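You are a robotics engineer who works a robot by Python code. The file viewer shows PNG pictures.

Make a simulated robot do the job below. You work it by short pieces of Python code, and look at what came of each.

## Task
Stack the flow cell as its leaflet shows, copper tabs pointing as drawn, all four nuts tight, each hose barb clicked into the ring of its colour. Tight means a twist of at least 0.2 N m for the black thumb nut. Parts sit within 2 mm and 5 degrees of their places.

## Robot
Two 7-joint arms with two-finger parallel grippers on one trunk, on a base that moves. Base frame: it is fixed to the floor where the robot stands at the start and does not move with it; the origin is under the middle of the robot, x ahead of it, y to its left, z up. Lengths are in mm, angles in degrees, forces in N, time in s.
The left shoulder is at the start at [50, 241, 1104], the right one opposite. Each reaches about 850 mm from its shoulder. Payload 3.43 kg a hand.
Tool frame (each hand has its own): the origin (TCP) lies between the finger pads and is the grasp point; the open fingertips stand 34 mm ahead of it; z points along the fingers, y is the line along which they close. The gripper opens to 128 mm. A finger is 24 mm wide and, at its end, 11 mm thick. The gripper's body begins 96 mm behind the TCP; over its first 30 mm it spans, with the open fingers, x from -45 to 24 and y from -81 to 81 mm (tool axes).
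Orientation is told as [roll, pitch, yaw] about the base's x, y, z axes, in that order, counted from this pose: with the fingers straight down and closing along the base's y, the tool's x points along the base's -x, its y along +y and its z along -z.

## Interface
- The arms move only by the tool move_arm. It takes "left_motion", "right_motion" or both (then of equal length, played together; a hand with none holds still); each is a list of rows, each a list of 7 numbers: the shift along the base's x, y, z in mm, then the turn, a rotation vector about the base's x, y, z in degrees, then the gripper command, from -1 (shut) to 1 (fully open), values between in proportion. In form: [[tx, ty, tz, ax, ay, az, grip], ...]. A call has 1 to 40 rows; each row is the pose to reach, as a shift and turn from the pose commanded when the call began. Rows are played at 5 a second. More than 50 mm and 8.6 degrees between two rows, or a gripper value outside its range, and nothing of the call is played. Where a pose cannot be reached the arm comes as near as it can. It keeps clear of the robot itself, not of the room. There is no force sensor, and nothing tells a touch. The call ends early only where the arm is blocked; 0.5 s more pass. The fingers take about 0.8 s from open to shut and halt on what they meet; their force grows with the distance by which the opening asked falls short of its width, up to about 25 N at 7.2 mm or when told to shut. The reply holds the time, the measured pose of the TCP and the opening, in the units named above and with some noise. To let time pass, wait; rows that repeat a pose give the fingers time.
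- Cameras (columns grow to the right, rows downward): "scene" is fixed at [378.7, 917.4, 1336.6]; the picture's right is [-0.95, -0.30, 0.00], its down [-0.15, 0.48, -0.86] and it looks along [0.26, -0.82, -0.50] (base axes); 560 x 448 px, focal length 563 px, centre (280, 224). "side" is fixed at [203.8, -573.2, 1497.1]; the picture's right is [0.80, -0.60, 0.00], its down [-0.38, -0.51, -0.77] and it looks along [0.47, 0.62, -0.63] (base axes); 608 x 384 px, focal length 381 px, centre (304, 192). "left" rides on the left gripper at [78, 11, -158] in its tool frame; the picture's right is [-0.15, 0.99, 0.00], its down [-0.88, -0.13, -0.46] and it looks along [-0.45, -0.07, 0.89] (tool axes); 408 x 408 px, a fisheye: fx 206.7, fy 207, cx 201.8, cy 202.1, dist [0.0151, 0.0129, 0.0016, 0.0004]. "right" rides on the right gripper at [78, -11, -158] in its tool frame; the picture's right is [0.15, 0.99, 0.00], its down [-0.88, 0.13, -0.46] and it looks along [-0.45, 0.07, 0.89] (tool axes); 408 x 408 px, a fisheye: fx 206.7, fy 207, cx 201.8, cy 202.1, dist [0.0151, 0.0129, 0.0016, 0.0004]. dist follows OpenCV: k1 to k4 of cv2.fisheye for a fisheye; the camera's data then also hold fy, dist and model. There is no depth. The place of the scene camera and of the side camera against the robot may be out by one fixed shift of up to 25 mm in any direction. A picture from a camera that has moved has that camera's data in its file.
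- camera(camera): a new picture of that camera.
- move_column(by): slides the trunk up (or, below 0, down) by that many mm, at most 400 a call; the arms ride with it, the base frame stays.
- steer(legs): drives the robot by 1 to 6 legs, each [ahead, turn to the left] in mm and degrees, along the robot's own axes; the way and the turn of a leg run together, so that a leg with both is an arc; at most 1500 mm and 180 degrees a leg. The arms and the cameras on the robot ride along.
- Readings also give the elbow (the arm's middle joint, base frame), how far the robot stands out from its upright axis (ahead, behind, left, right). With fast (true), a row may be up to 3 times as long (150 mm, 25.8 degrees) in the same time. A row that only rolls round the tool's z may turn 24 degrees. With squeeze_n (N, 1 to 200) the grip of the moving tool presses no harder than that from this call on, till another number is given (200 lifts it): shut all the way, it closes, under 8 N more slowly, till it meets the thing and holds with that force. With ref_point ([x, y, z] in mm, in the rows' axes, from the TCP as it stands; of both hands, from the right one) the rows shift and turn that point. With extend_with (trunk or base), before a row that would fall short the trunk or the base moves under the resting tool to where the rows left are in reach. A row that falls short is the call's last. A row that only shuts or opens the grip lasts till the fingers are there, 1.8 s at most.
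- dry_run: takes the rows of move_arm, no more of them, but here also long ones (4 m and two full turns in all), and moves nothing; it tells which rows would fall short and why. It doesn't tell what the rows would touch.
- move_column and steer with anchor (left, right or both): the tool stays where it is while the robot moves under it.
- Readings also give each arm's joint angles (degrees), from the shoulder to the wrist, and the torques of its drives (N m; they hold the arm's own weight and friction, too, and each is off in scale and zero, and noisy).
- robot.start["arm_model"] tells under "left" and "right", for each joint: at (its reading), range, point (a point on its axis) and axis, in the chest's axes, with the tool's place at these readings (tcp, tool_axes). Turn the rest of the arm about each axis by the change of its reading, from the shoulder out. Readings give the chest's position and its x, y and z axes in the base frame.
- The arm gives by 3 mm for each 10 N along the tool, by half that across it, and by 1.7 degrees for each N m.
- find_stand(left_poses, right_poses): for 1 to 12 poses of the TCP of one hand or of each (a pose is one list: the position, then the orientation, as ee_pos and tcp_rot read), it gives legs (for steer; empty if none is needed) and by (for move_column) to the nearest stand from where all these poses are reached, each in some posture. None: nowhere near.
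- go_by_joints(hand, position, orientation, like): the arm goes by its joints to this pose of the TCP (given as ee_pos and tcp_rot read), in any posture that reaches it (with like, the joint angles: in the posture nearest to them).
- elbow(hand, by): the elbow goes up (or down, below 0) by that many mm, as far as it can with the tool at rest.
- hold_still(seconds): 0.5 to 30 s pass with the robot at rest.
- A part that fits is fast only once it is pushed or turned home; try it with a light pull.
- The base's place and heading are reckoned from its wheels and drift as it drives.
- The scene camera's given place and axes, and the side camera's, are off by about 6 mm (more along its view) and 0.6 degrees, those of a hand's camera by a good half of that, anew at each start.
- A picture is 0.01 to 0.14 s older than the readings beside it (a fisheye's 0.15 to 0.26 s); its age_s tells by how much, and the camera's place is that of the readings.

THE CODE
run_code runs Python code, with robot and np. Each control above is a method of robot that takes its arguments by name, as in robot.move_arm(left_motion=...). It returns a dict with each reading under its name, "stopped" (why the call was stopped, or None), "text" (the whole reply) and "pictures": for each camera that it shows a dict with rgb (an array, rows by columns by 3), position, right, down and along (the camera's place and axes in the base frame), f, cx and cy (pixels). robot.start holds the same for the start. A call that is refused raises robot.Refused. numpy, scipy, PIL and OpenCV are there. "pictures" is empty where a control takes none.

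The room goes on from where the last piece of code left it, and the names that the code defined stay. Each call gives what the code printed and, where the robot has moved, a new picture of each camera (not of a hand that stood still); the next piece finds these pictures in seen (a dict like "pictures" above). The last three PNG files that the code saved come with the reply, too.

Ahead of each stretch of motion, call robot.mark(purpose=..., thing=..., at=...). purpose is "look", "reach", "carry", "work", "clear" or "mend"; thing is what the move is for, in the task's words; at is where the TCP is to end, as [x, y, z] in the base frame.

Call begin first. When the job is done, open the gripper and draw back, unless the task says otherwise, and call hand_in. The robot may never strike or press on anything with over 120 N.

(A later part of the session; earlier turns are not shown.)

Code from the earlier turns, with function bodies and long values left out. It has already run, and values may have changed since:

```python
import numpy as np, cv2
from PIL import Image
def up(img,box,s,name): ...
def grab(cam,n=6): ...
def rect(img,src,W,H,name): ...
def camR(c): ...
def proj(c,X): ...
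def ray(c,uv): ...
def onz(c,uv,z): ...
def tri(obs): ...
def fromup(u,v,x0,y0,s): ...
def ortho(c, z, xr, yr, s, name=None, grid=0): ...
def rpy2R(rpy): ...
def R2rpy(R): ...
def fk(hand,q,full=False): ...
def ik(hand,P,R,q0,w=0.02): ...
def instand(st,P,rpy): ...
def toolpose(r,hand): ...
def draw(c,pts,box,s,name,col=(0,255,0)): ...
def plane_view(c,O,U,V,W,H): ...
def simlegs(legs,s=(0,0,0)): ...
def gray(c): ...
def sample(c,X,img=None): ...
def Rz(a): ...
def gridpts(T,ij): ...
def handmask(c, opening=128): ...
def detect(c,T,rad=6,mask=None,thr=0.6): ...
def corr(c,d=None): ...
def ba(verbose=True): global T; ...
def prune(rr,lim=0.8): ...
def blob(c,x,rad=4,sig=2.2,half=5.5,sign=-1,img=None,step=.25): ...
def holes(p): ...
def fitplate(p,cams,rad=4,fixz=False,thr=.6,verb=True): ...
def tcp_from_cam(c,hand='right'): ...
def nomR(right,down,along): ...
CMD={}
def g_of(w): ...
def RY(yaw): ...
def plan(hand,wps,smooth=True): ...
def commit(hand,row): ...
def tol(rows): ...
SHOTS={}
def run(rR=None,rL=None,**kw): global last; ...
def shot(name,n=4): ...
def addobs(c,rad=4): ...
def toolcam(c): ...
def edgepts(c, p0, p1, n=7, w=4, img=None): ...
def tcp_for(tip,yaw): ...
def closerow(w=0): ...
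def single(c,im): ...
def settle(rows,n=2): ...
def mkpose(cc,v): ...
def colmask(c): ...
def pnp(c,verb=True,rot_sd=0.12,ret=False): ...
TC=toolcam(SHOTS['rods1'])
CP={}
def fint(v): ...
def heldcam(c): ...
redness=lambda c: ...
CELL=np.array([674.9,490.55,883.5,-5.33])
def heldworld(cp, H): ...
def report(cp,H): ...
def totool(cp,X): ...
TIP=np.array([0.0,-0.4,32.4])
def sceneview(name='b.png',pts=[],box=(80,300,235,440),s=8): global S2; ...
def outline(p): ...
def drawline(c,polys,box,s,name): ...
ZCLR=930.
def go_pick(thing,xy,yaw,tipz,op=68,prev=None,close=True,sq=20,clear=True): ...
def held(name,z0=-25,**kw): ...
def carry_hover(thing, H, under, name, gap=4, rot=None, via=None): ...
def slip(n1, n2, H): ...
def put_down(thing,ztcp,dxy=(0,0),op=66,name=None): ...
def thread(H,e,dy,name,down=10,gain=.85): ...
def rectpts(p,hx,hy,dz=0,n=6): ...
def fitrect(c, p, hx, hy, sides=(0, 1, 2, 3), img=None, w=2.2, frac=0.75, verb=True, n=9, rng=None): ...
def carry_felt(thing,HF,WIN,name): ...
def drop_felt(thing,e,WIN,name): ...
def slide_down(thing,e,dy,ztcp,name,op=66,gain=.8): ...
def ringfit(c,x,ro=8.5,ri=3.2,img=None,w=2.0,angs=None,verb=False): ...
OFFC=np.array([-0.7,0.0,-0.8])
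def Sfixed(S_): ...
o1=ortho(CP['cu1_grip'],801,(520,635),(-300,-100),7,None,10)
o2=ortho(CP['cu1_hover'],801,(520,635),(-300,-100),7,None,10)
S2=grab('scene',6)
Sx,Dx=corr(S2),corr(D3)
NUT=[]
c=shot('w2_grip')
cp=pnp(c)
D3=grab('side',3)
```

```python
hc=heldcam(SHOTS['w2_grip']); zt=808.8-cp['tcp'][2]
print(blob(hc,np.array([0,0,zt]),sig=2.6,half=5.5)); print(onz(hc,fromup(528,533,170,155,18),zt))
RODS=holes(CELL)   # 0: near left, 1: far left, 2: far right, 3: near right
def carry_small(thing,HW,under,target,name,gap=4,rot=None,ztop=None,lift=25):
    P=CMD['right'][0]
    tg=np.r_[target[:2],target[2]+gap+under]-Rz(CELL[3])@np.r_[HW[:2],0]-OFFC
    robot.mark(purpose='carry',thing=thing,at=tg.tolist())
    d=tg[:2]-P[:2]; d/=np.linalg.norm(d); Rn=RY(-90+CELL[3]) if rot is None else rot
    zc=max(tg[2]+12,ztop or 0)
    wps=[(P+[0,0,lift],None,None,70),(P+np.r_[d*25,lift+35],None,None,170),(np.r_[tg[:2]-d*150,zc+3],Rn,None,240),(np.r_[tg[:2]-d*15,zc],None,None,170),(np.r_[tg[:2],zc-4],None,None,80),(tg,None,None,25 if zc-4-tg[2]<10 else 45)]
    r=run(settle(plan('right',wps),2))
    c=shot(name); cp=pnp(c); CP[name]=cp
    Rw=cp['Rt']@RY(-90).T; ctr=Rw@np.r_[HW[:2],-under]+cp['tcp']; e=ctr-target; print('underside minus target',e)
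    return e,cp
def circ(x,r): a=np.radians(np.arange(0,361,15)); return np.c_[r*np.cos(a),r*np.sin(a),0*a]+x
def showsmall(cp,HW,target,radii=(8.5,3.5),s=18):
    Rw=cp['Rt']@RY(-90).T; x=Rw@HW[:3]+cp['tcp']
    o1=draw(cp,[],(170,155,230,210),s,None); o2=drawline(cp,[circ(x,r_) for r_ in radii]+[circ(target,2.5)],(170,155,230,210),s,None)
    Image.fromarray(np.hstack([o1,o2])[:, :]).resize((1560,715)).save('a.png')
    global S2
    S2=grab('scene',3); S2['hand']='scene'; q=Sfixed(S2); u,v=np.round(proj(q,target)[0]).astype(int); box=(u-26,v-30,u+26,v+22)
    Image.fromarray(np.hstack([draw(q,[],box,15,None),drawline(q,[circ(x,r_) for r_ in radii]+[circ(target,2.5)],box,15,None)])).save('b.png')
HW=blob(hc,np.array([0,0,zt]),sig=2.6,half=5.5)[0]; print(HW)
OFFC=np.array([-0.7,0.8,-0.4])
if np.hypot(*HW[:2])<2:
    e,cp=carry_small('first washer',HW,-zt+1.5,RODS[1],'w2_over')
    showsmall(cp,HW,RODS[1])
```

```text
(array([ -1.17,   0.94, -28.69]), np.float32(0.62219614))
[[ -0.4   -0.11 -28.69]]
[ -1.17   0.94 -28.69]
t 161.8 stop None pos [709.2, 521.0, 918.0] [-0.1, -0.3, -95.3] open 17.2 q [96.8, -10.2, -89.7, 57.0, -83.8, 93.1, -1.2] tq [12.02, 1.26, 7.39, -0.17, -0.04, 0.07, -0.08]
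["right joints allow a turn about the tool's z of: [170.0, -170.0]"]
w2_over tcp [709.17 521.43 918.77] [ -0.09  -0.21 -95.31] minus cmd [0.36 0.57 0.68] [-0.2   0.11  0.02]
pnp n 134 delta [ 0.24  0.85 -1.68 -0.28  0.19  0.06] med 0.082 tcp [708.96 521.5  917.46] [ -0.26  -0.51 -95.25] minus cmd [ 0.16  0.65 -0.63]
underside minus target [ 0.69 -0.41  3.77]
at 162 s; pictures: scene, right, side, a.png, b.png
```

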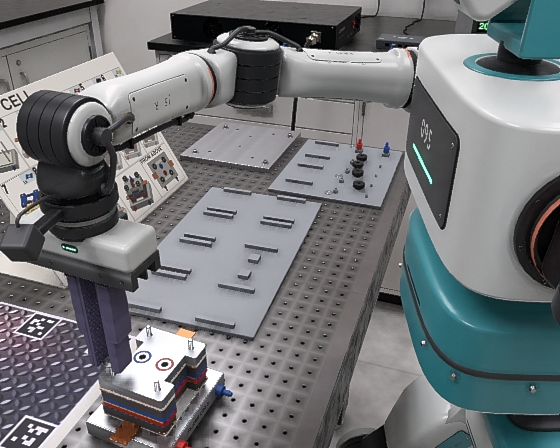

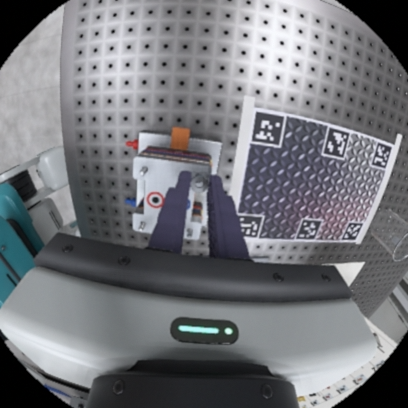

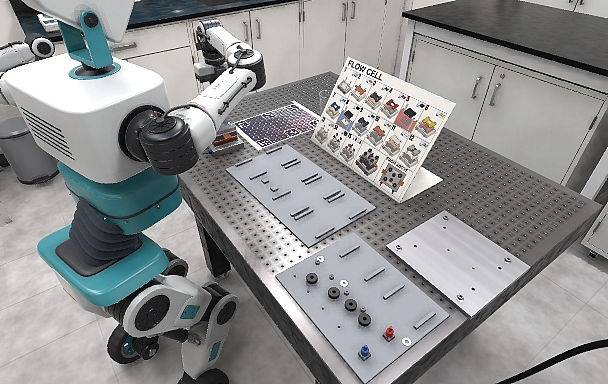

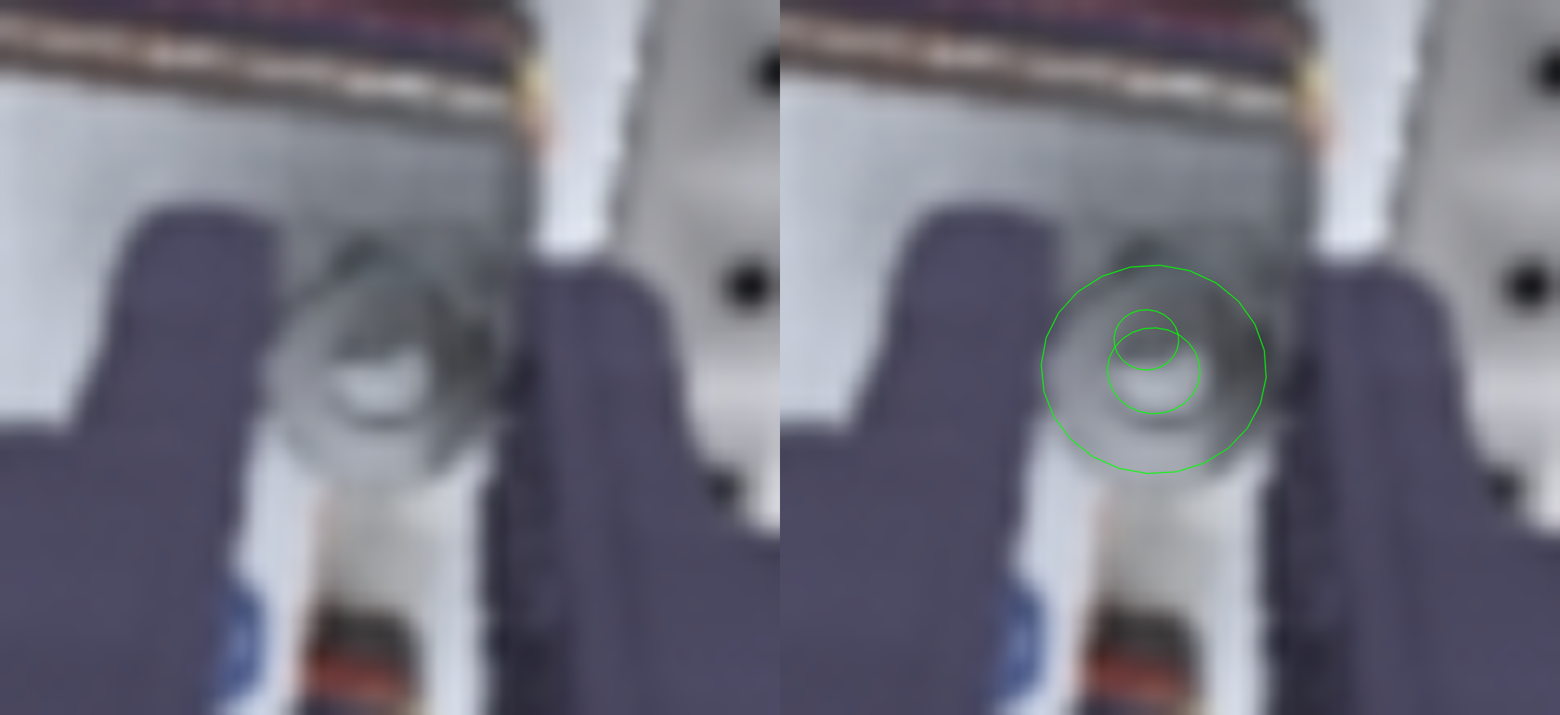

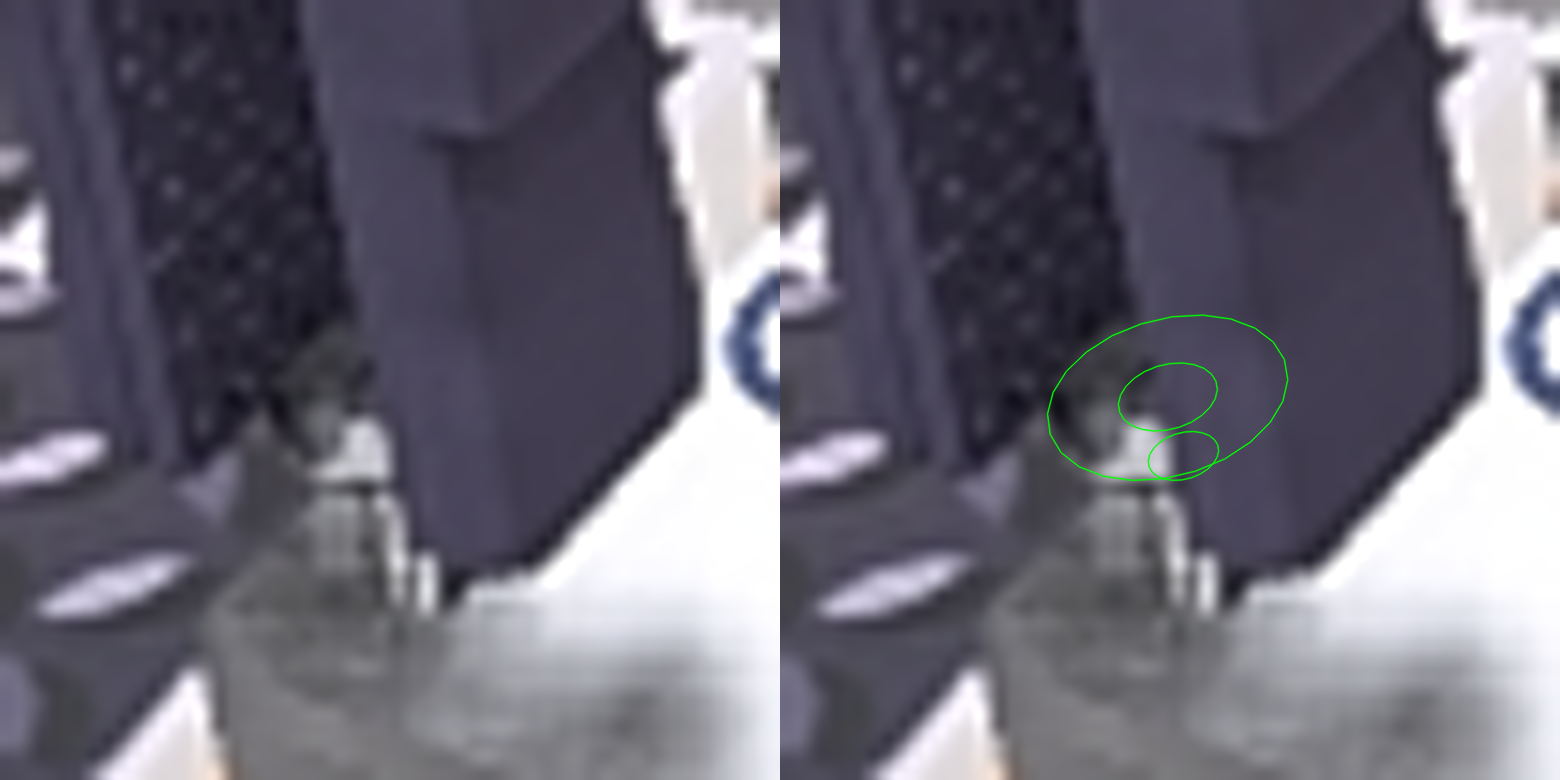

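```python
hc=heldcam(SHOTS['w2_over'])
print(ringfit(hc,[-0.45,-0.15,zt],angs=np.r_[205:340:10],w=1.5,verb=True))
HW=np.array([-0.45,-0.15,zt]); under=-zt+1.5
def err_small(cp,HW,under,target):
    Rw=cp['Rt']@RY(-90).T; e=Rw@np.r_[HW[:2],-under]+cp['tcp']-target; print('underside minus target',e); return e
e=err_small(cp,HW,under,RODS[1])
P=CMD['right'][0]; p1=P-[e[0]*.9,e[1]*.9,0.5]
r=run(settle(plan('right',[(p1,None,None,10,2),(p1-[0,0,7],None,None,15)],smooth=False),2))
c=shot('w2_on'); cp=pnp(c); CP['w2_on']=cp; e=err_small(cp,HW,under,RODS[1]); showsmall(cp,HW,RODS[1])
```

```text
ring [ -0.13   0.98 -28.69] 10.09 med 0.47
(array([ -0.13,   0.98, -28.69]), np.float64(10.0909117440629))
underside minus target [ 1.31 -1.56  3.78]
t 163.3 stop None pos [709.5, 523.7, 911.2] [-0.1, -0.3, -95.3] open 17.2 q [96.1, -10.6, -90.1, 56.8, -84.2, 92.4, -1.1] tq [12.22, 1.53, 7.5, -0.25, 0.01, 0.14, -0.02]
["right joints allow a turn about the tool's z of: [170.0, -170.0]"]
w2_on tcp [707.76 524.66 910.91] [ -0.01  -0.23 -95.33] minus cmd [0.14 2.39 0.32] [-0.23  0.03  0.  ]
pnp n 129 delta [ 0.28 -0.61 -1.32 -0.24  0.22  0.1 ] med 0.081 tcp [707.56 523.37 909.91] [ -0.21  -0.49 -95.22] minus cmd [-0.06  1.11 -0.68]
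underside minus target [-0.06  0.31 -3.78]
at 163 s; pictures: scene, right, side, a.png, b.png
```

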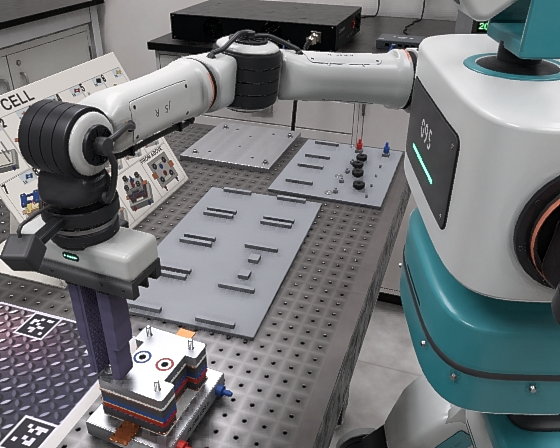

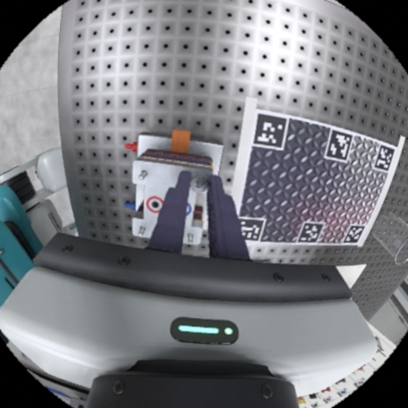

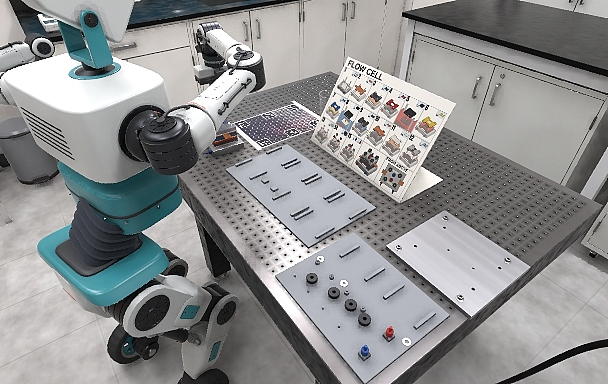

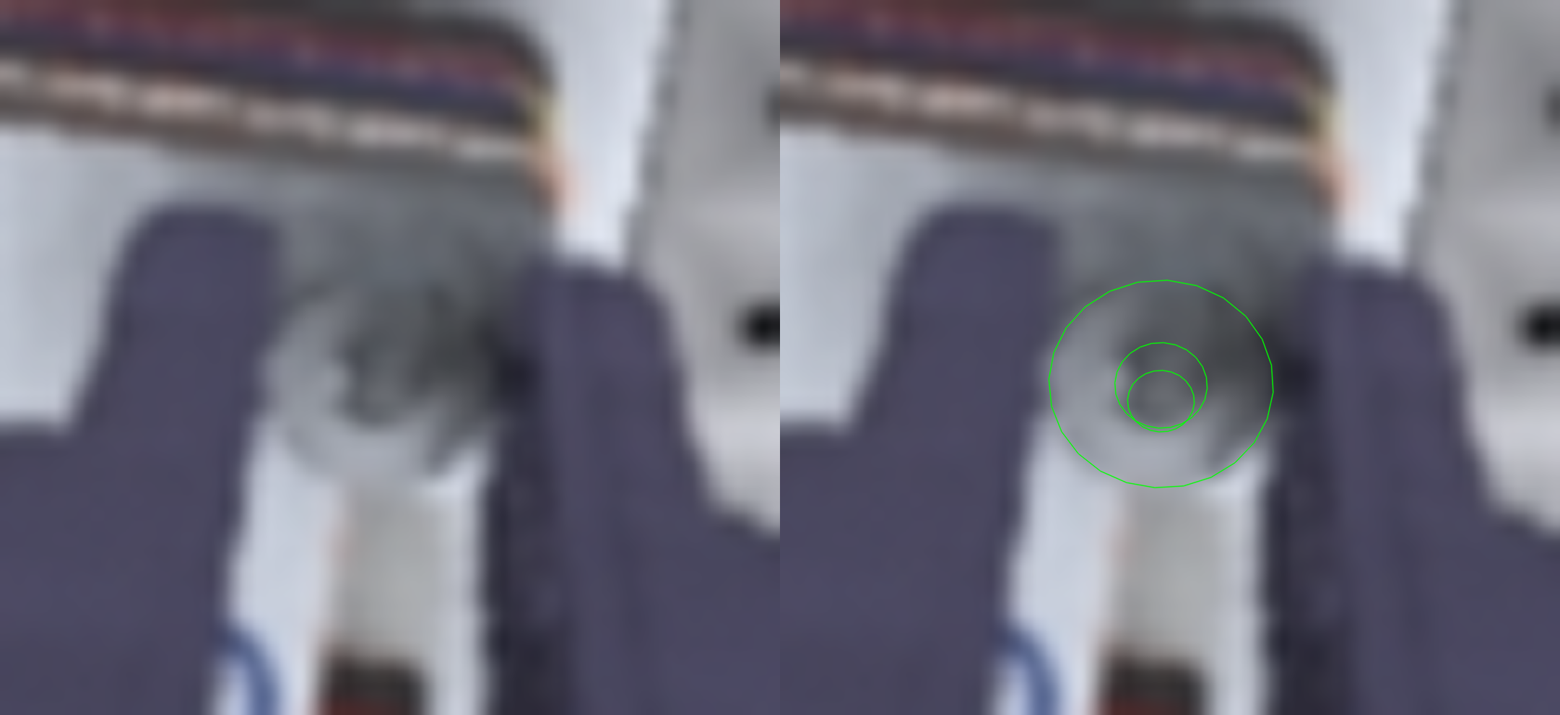

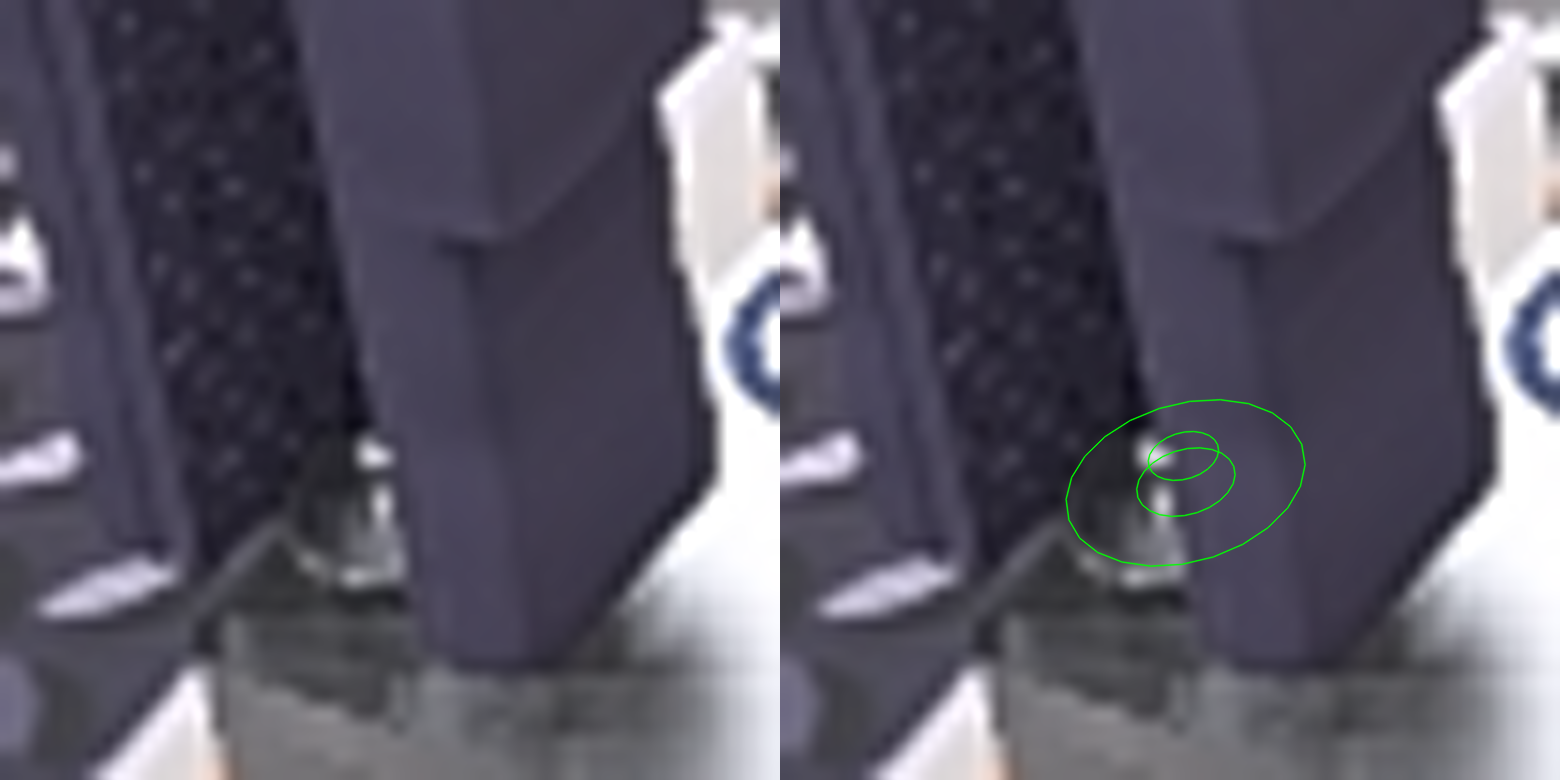

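```python
P=CMD['right'][0]; tg=np.array([P[0]-0.2,P[1]-0.2,904.1])
robot.mark(purpose='carry',thing='washer',at=tg.tolist())
r=run(plan('right',[(tg,None,None,20)]))
robot.mark(purpose='clear',thing='washer',at=tg.tolist())
r=run(np.array([[0,0,0,0,0,0,g_of(28)]]))
c=shot('w2_rel'); cp=pnp(c); CP['w2_rel']=cp
draw(c,[],(160,135,240,215),12,'a.png'); sceneview(box=(80,305,235,445))
```

```text
t 164.3 stop None pos [707.3, 522.6, 905.8] [0.0, -0.2, -95.3] open 17.2 q [95.6, -10.3, -90.5, 57.6, -84.5, 91.8, -0.6] tq [11.31, 0.98, 7.32, 0.46, 0.22, 0.32, 0.01]
["right joints allow a turn about the tool's z of: [170.0, -170.0]"]
t 165.1 stop None pos [706.0, 522.2, 904.3] [0.0, -0.2, -95.3] open 28.1 q [95.6, -10.1, -90.5, 58.1, -84.6, 91.7, -0.3] tq [12.25, 0.45, 7.76, -0.64, 0.01, 0.21, -0.09]
["right joints allow a turn about the tool's z of: [170.0, -170.0]"]
w2_rel tcp [705.89 522.35 904.47] [ -0.02  -0.13 -95.3 ] minus cmd [-1.53  0.28  0.37] [-0.12  0.03  0.03]
pnp n 120 delta [-0.09  0.8  -1.32 -0.19 -0.02  0.04] med 0.078 tcp [705.92 522.62 903.4 ] [  0.01  -0.31 -95.25] minus cmd [-1.5   0.56 -0.7 ]
at 165 s; pictures: scene, right, side, a.png, b.png
```

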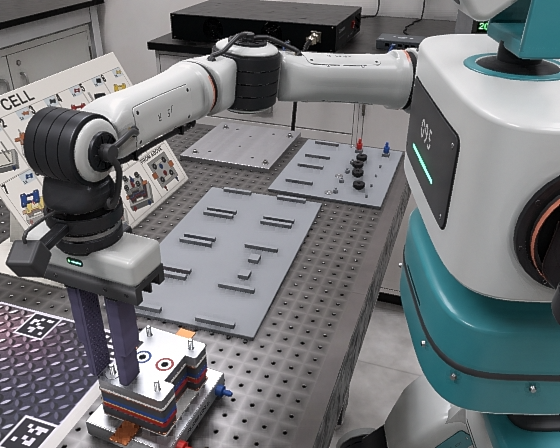

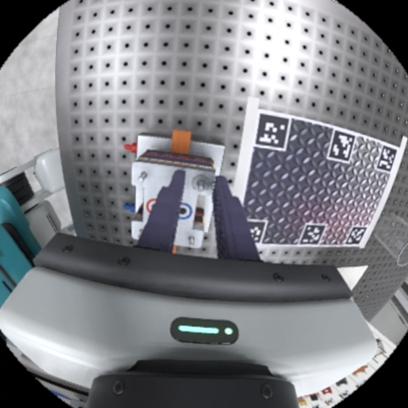

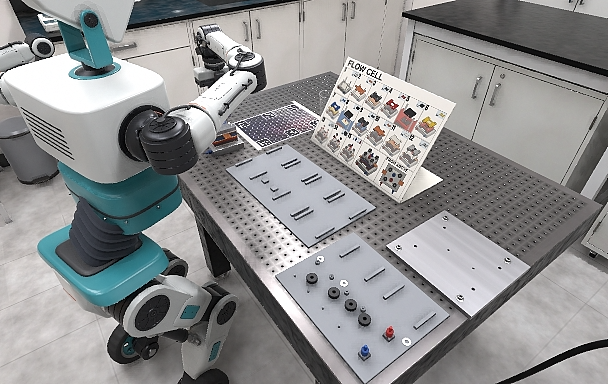

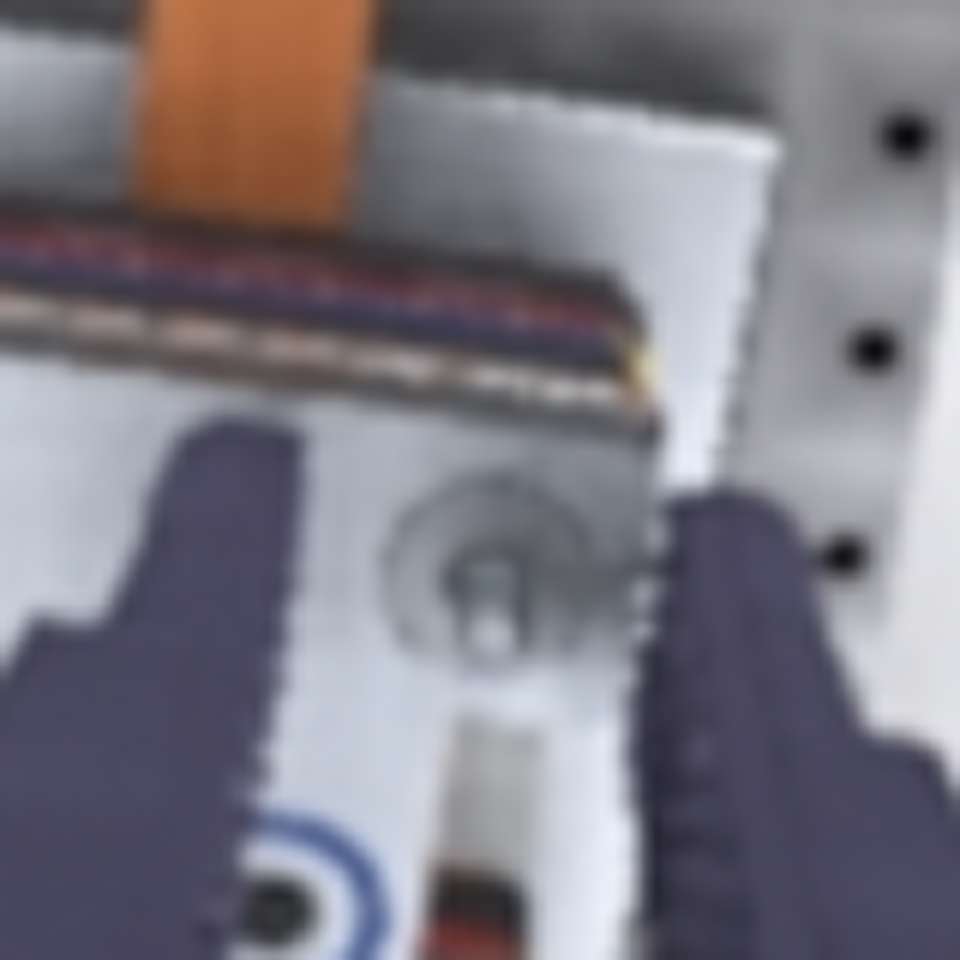

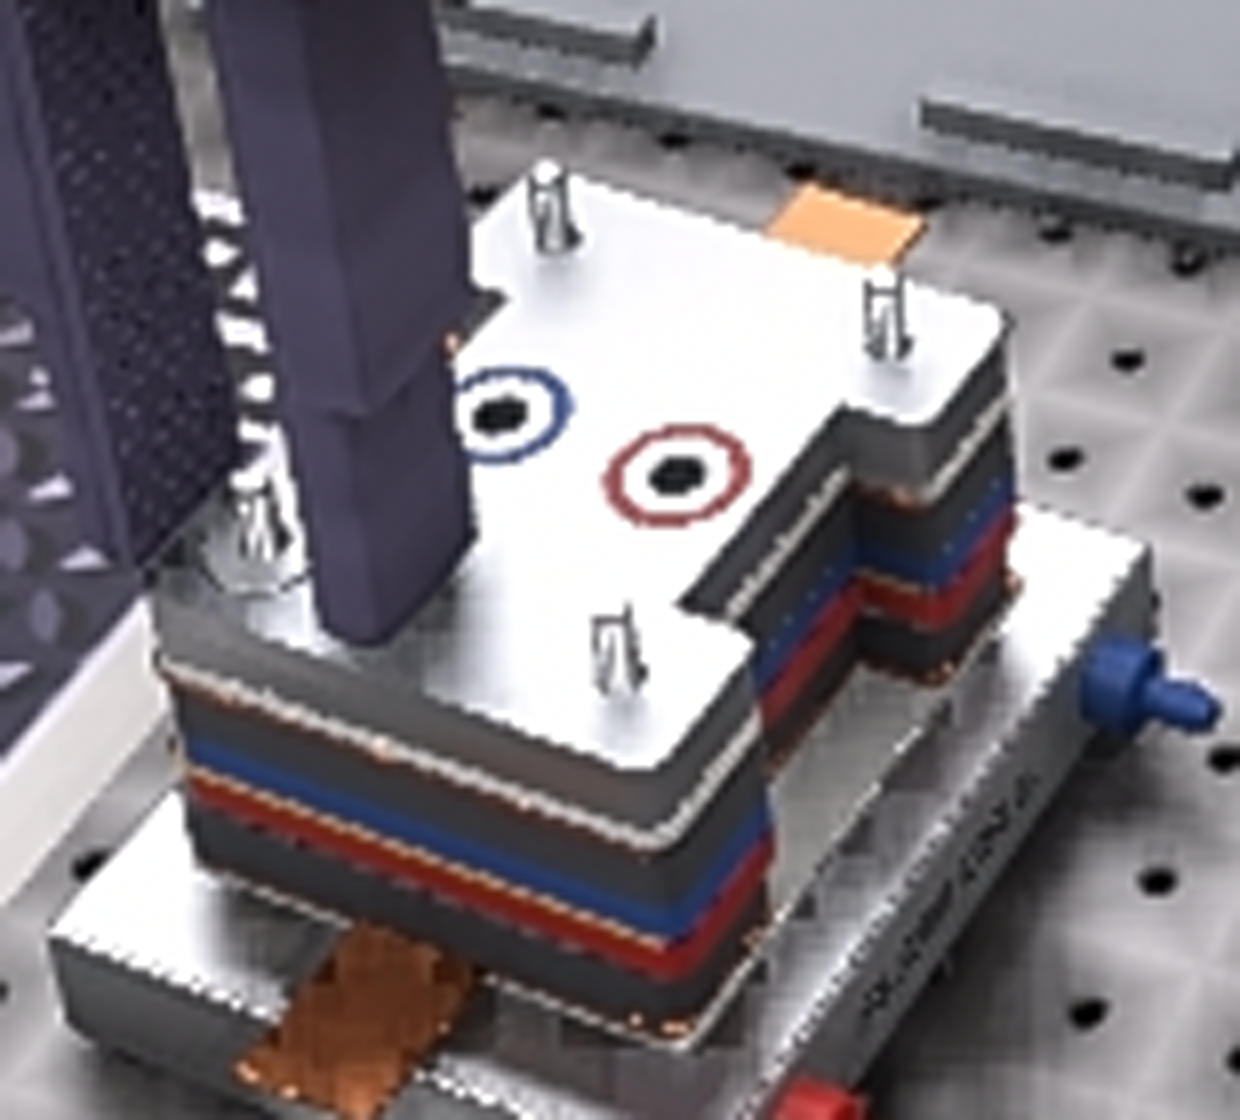

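```python
for k in list(SHOTS)[-8:]:
    c=SHOTS[k]; print(k,c['cmd'][0],R2rpy(c['cmd'][1]),c['open'], CP[k]['tcp'] if k in CP else None)
print(ZCLR)
```

```text
end_grip [674.34 -23.88 842.1 ] [  0.     0.   -89.56] 55.7 [673.49 -23.46 842.71]
end_over [675.95 490.52 923.71] [  0.     0.   -95.38] 55.7 [674.43 491.   923.56]
end_down [675.95 490.2  893.61] [  0.     0.   -95.55] 55.7 [675.1  490.52 895.42]
end_rel [675.95 490.2  893.61] [  0.     0.   -95.55] 65.7 [675.11 490.61 893.77]
w2_grip [ 595.7  -184.02  839.  ] [  0.   0. -93.] 17.3 [ 593.84 -183.59  837.49]
w2_over [708.8  520.86 918.09] [  0.     0.   -95.33] 17.2 [708.96 521.5  917.46]
w2_on [707.62 522.26 910.59] [  0.     0.   -95.33] 17.2 [707.56 523.37 909.91]
w2_rel [707.42 522.06 904.1 ] [  0.     0.   -95.33] 28.1 [705.92 522.62 903.4 ]
930.0
at 165 s; pictures: none, as the robot has not moved
```

```python
o=ortho(CP['w2_grip'],800.8,(510,640),(-420,-100),4.5,'a.png',grid=20)
o=ortho(CP['end_grip'],800.8,(510,640),(-420,-100),4.5,'b.png',grid=20)
sd=grab('side',6); sd['hand']='side'; ortho(corr(sd),800.8,(510,640),(-420,-100),4.5,'c.png',grid=20)
```

```text
at 165 s; pictures: a.png, b.png, c.png
```

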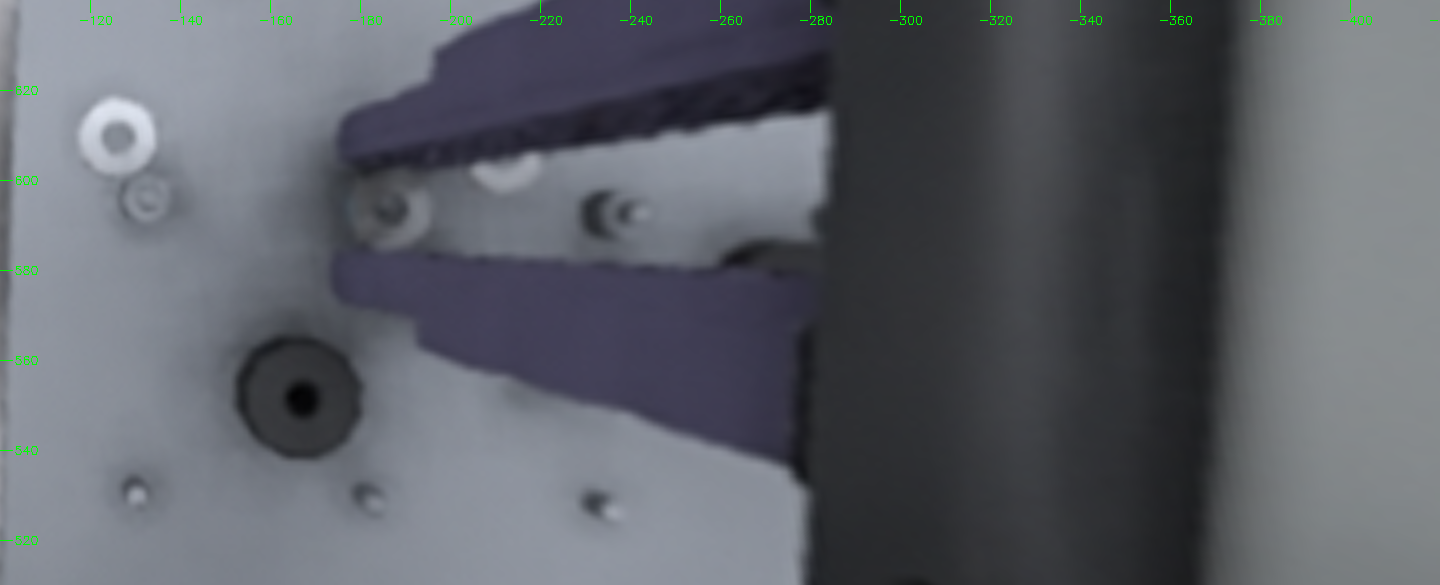

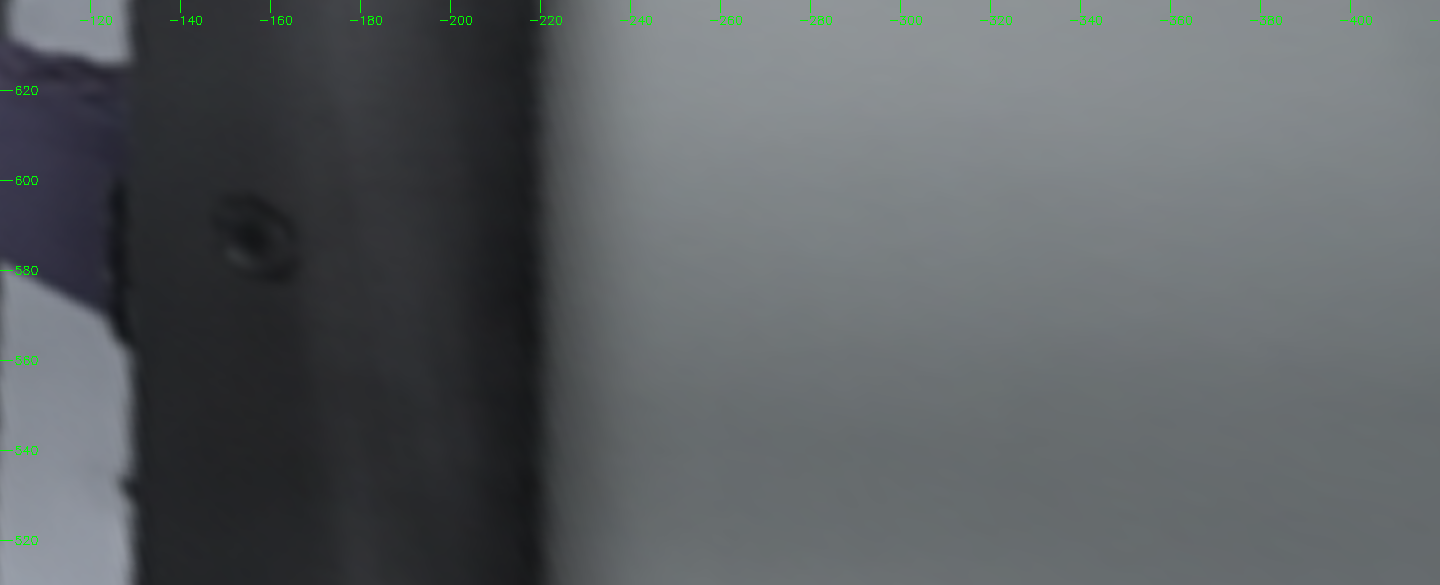

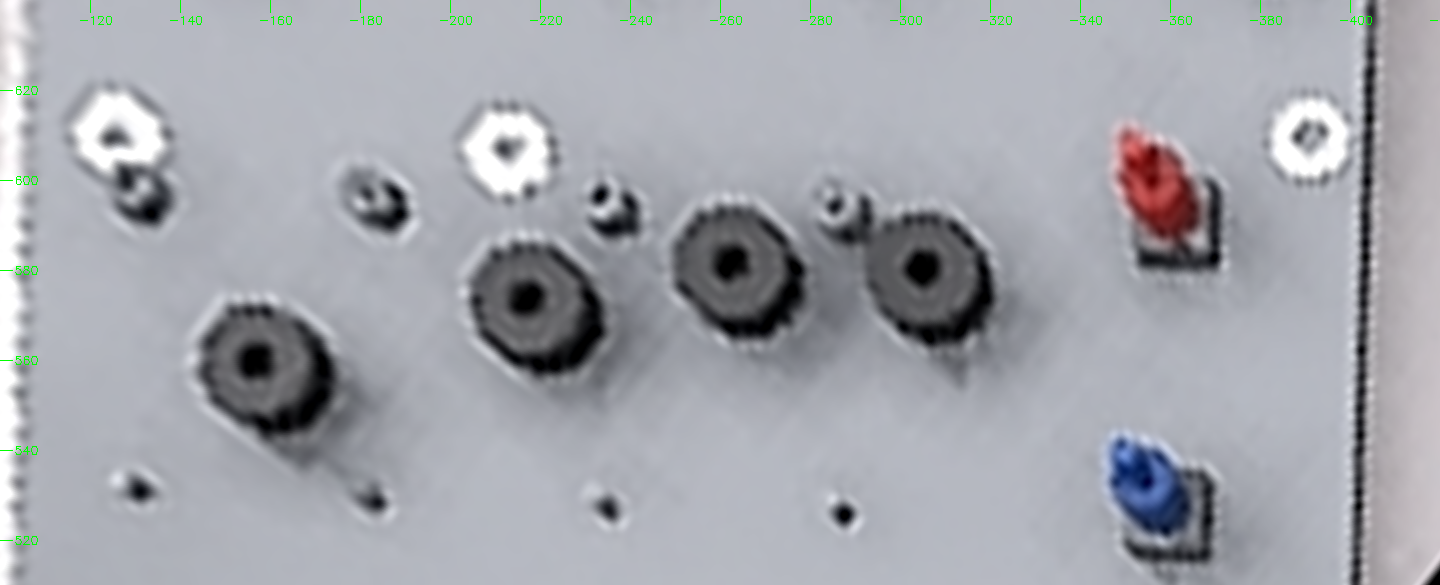

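```python
OFFS=np.array([-1.6,0.4,-1.4])
def go_hover(thing,xy,yaw,ztrue,op,name,hover=12,zclr=None,rot=None,usepnp=True,via=50):
    tg=np.r_[xy,ztrue]-RY(yaw)@np.r_[TIP[:2],0]-OFFS; P=CMD['right'][0]
    up_=np.r_[P[:2],max(zclr or ZCLR,P[2]+10)]
    robot.mark(purpose='reach',thing=thing,at=tg.tolist())
    d=tg[:2]-P[:2]; d/=np.linalg.norm(d)
    wps=[(up_,None,None,120),(up_+np.r_[d*80,5],None,None,220),(tg+np.r_[-d*12,via],RY(yaw) if rot is None else rot,op,240),(tg+[0,0,via-15],None,None,100),(tg+[0,0,hover],None,None,60)]
    r=run(settle(plan('right',wps),1))
    c=shot(name)
    try: cp=pnp(c)
    except Exception as ex: print('pnp failed',ex); cp=corr(c); cp['Rt']=camR(cp)@camR(TC).T; cp['tcp']=cp['position']-cp['Rt']@TC['position']
    CP[name]=cp
    return tg,cp
tg,cp=go_hover('washer',(607.3,-212.4),-100,832.5,23.5,'w3_hover')
x,ro=ringfit(cp,[606.8,-212.4,800.8],verb=True)
ortho(cp,800.8,(550,640),(-260,-170),10,'a.png',grid=10)
```

```text
t 170.3 stop None pos [608.0, -212.1, 845.1] [0.3, 0.0, -99.9] open 24.4 q [96.2, 125.3, -97.5, 115.6, -94.4, 89.2, -73.5] tq [-1.39, -1.18, 8.86, 1.04, 0.02, 0.25, 0.0]
["right joints allow a turn about the tool's z of: [240.0, -90.0]"]
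w3_hover tcp [ 607.86 -213.65  845.37] [  0.31  -0.15 -99.97] minus cmd [-1.43 -0.78 -0.53] [-0.21 -0.27  0.03]
pnp n 25 delta [-0.71  1.14 -0.68 -0.01 -0.04  0.03] med 0.07 tcp [ 607.31 -212.55  844.71] [  0.35  -0.16 -99.94] minus cmd [-1.98  0.32 -1.19]
ring [ 606.34 -212.55  800.8 ] 8.25 med 0.14
at 170 s; pictures: scene, right, side, a.png
```

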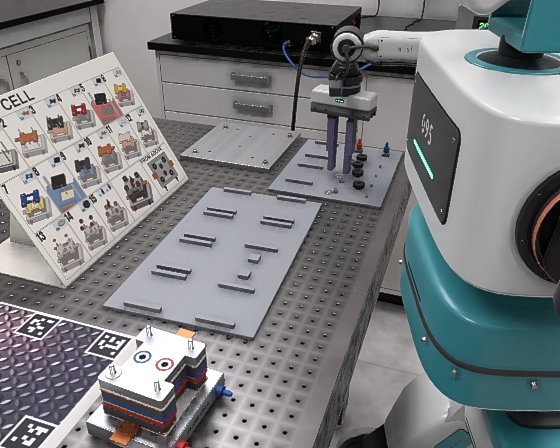

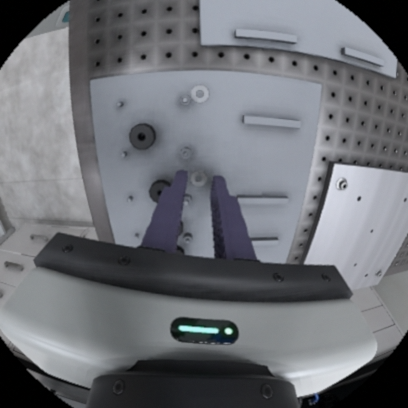

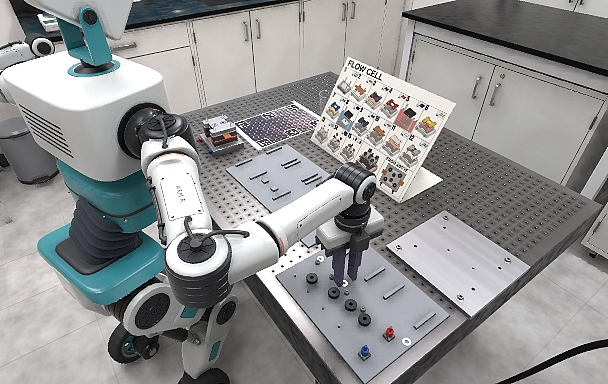

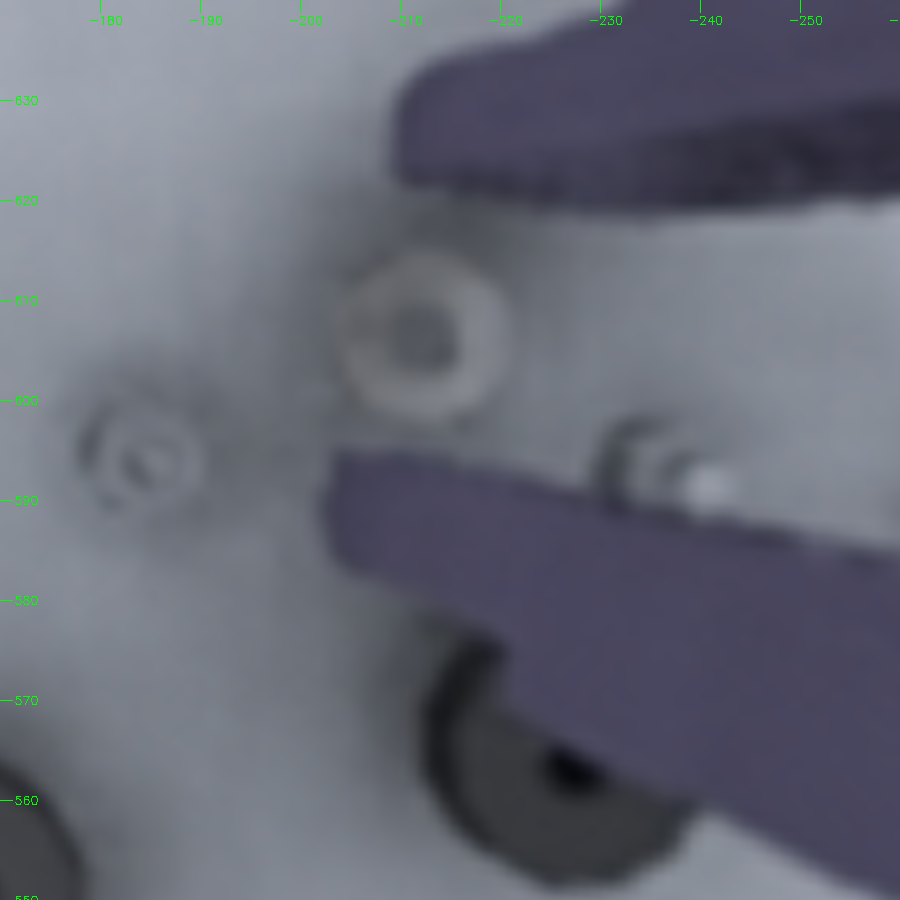

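```python
P=CMD['right'][0]; tg=np.array([P[0]-0.3,P[1],833.2])
robot.mark(purpose='reach',thing='washer',at=tg.tolist())
rows=plan('right',[(tg+[0,0,3],None,None,45),(tg,None,None,15)])
rows=np.vstack([rows,np.r_[rows[-1,:6],-1]])
r=run(rows,squeeze_n=12)
c=shot('w3_grip'); cp=pnp(c); CP['w3_grip']=cp
x,ro=ringfit(cp,[606.8,-212.4,800.8],verb=True,angs=[a for a in range(0,360,10) if 35<(a+10)%180<145])
ortho(cp,800.8,(580,630),(-240,-190),18,'a.png',grid=10)
```

```text
t 172.4 stop None pos [607.8, -211.6, 831.6] [0.4, -0.1, -99.9] open 15.9 q [95.6, 125.4, -99.7, 115.6, -95.3, 86.6, -73.4] tq [-1.15, -2.44, 8.58, 0.93, -0.01, 0.16, -0.02]
["right joints allow a turn about the tool's z of: [240.0, -90.0]"]
w3_grip tcp [ 606.12 -212.27  831.13] [  0.24  -0.14 -99.94] minus cmd [-2.87  0.6  -2.07] [-0.18 -0.21  0.06]
pnp n 20 delta [-1.12 -0.26 -0.5   0.01 -0.36 -0.02] med 0.061 tcp [ 605.96 -212.49  830.6 ] [  0.59  -0.06 -99.97] minus cmd [-3.03  0.38 -2.6 ]
ring [ 606.12 -212.68  800.8 ] 8.26 med 0.27
at 172 s; pictures: scene, right, side, a.png
```

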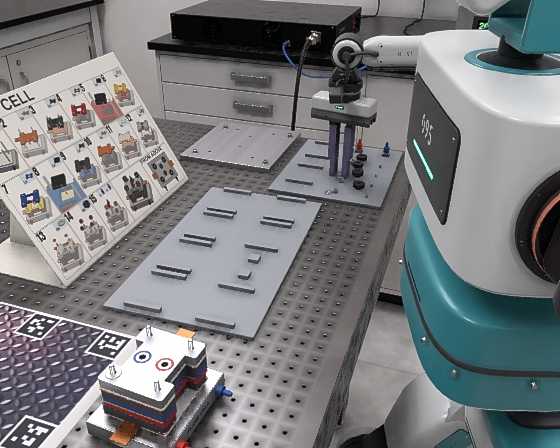

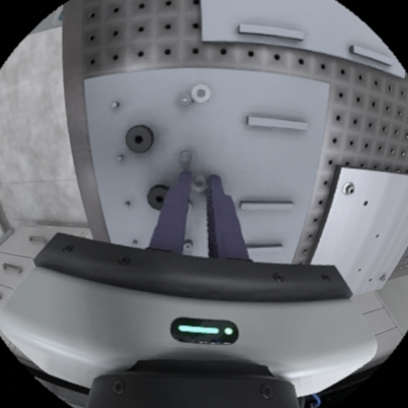

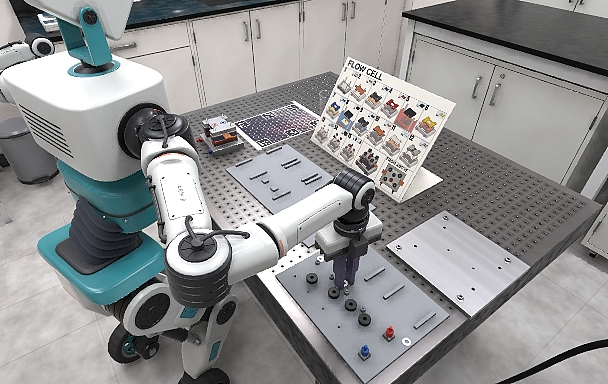

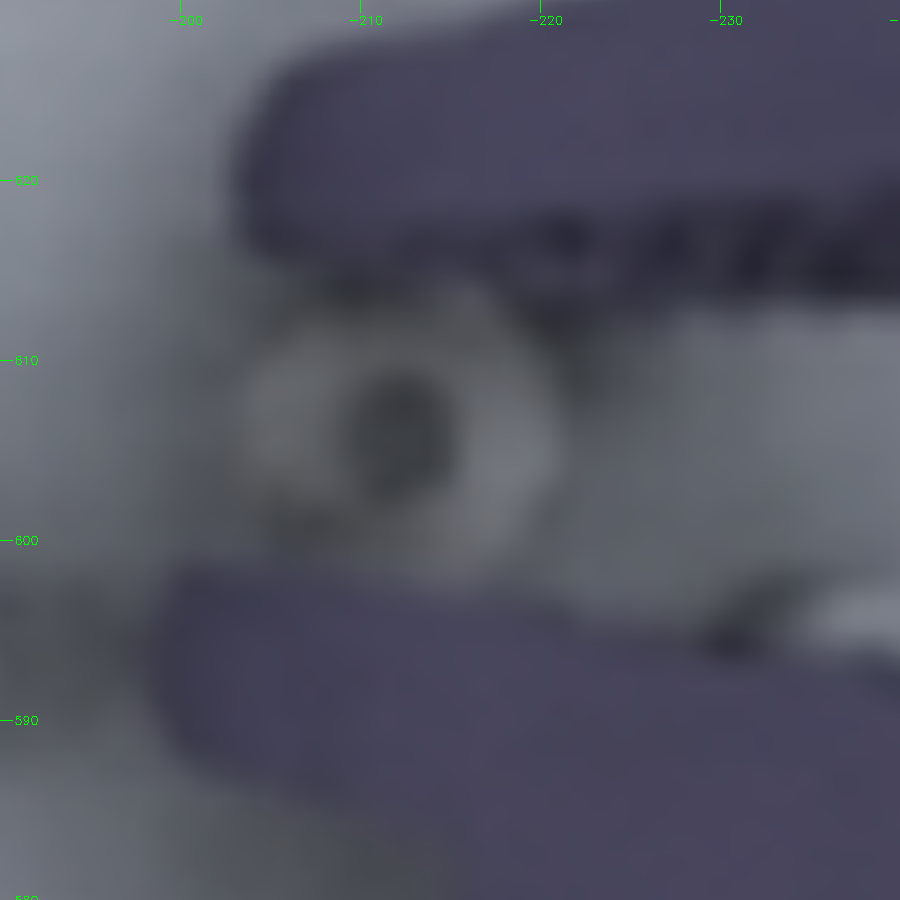

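```python
P=CMD['right'][0]
robot.mark(purpose='carry',thing='washer',at=[700.5,453,905])
r=run(settle(plan('right',[(P+[0,0,4],None,None,20),(P+[0,0,22],None,None,60)]),1))
c=shot('w3_lift',6); cp=pnp(c); CP['w3_lift']=cp
hc=heldcam(c)
o1=ortho(hc,-31,(-20,20),(-20,20),18,None,grid=5); o2=ortho(heldcam(SHOTS['w2_over']),-28.7,(-20,20),(-20,20),18,None,grid=5)
Image.fromarray(np.hstack([o1,o2])).save('a.png')
sd=grab('side',6); sd['hand']='side'; q=corr(sd); u,v=np.round(proj(q,cp['tcp']-[0,0,33])[0]).astype(int); o1=draw(q,[],(u-22,v-22,u+22,v+22),16,None)
S2=grab('scene',6); S2['hand']='scene'; q=corr(S2); u,v=np.round(proj(q,cp['tcp']-[0,0,33])[0]).astype(int); o2=draw(q,[],(u-22,v-22,u+22,v+22),16,None)
Image.fromarray(np.hstack([o1,o2])).save('b.png')
```

```text
t 173.7 stop None pos [607.2, -211.5, 854.6] [0.4, -0.1, -99.9] open 15.8 q [95.0, 125.4, -95.2, 116.0, -93.3, 90.1, -73.4] tq [-1.35, -2.1, 8.57, 1.01, -0.06, 0.21, 0.03]
["right joints allow a turn about the tool's z of: [240.0, -90.0]"]
w3_lift tcp [ 605.91 -212.12  854.66] [  0.25  -0.15 -99.96] minus cmd [-3.08  0.75 -0.54] [-0.19 -0.22  0.04]
pnp n 28 delta [-0.57 -0.61 -3.58  0.03 -0.35 -0.04] med 0.086 tcp [ 606.26 -212.63  851.01] [   0.59   -0.06 -100.  ] minus cmd [-2.73  0.24 -4.19]
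at 174 s; pictures: scene, right, side, a.png, b.png
```

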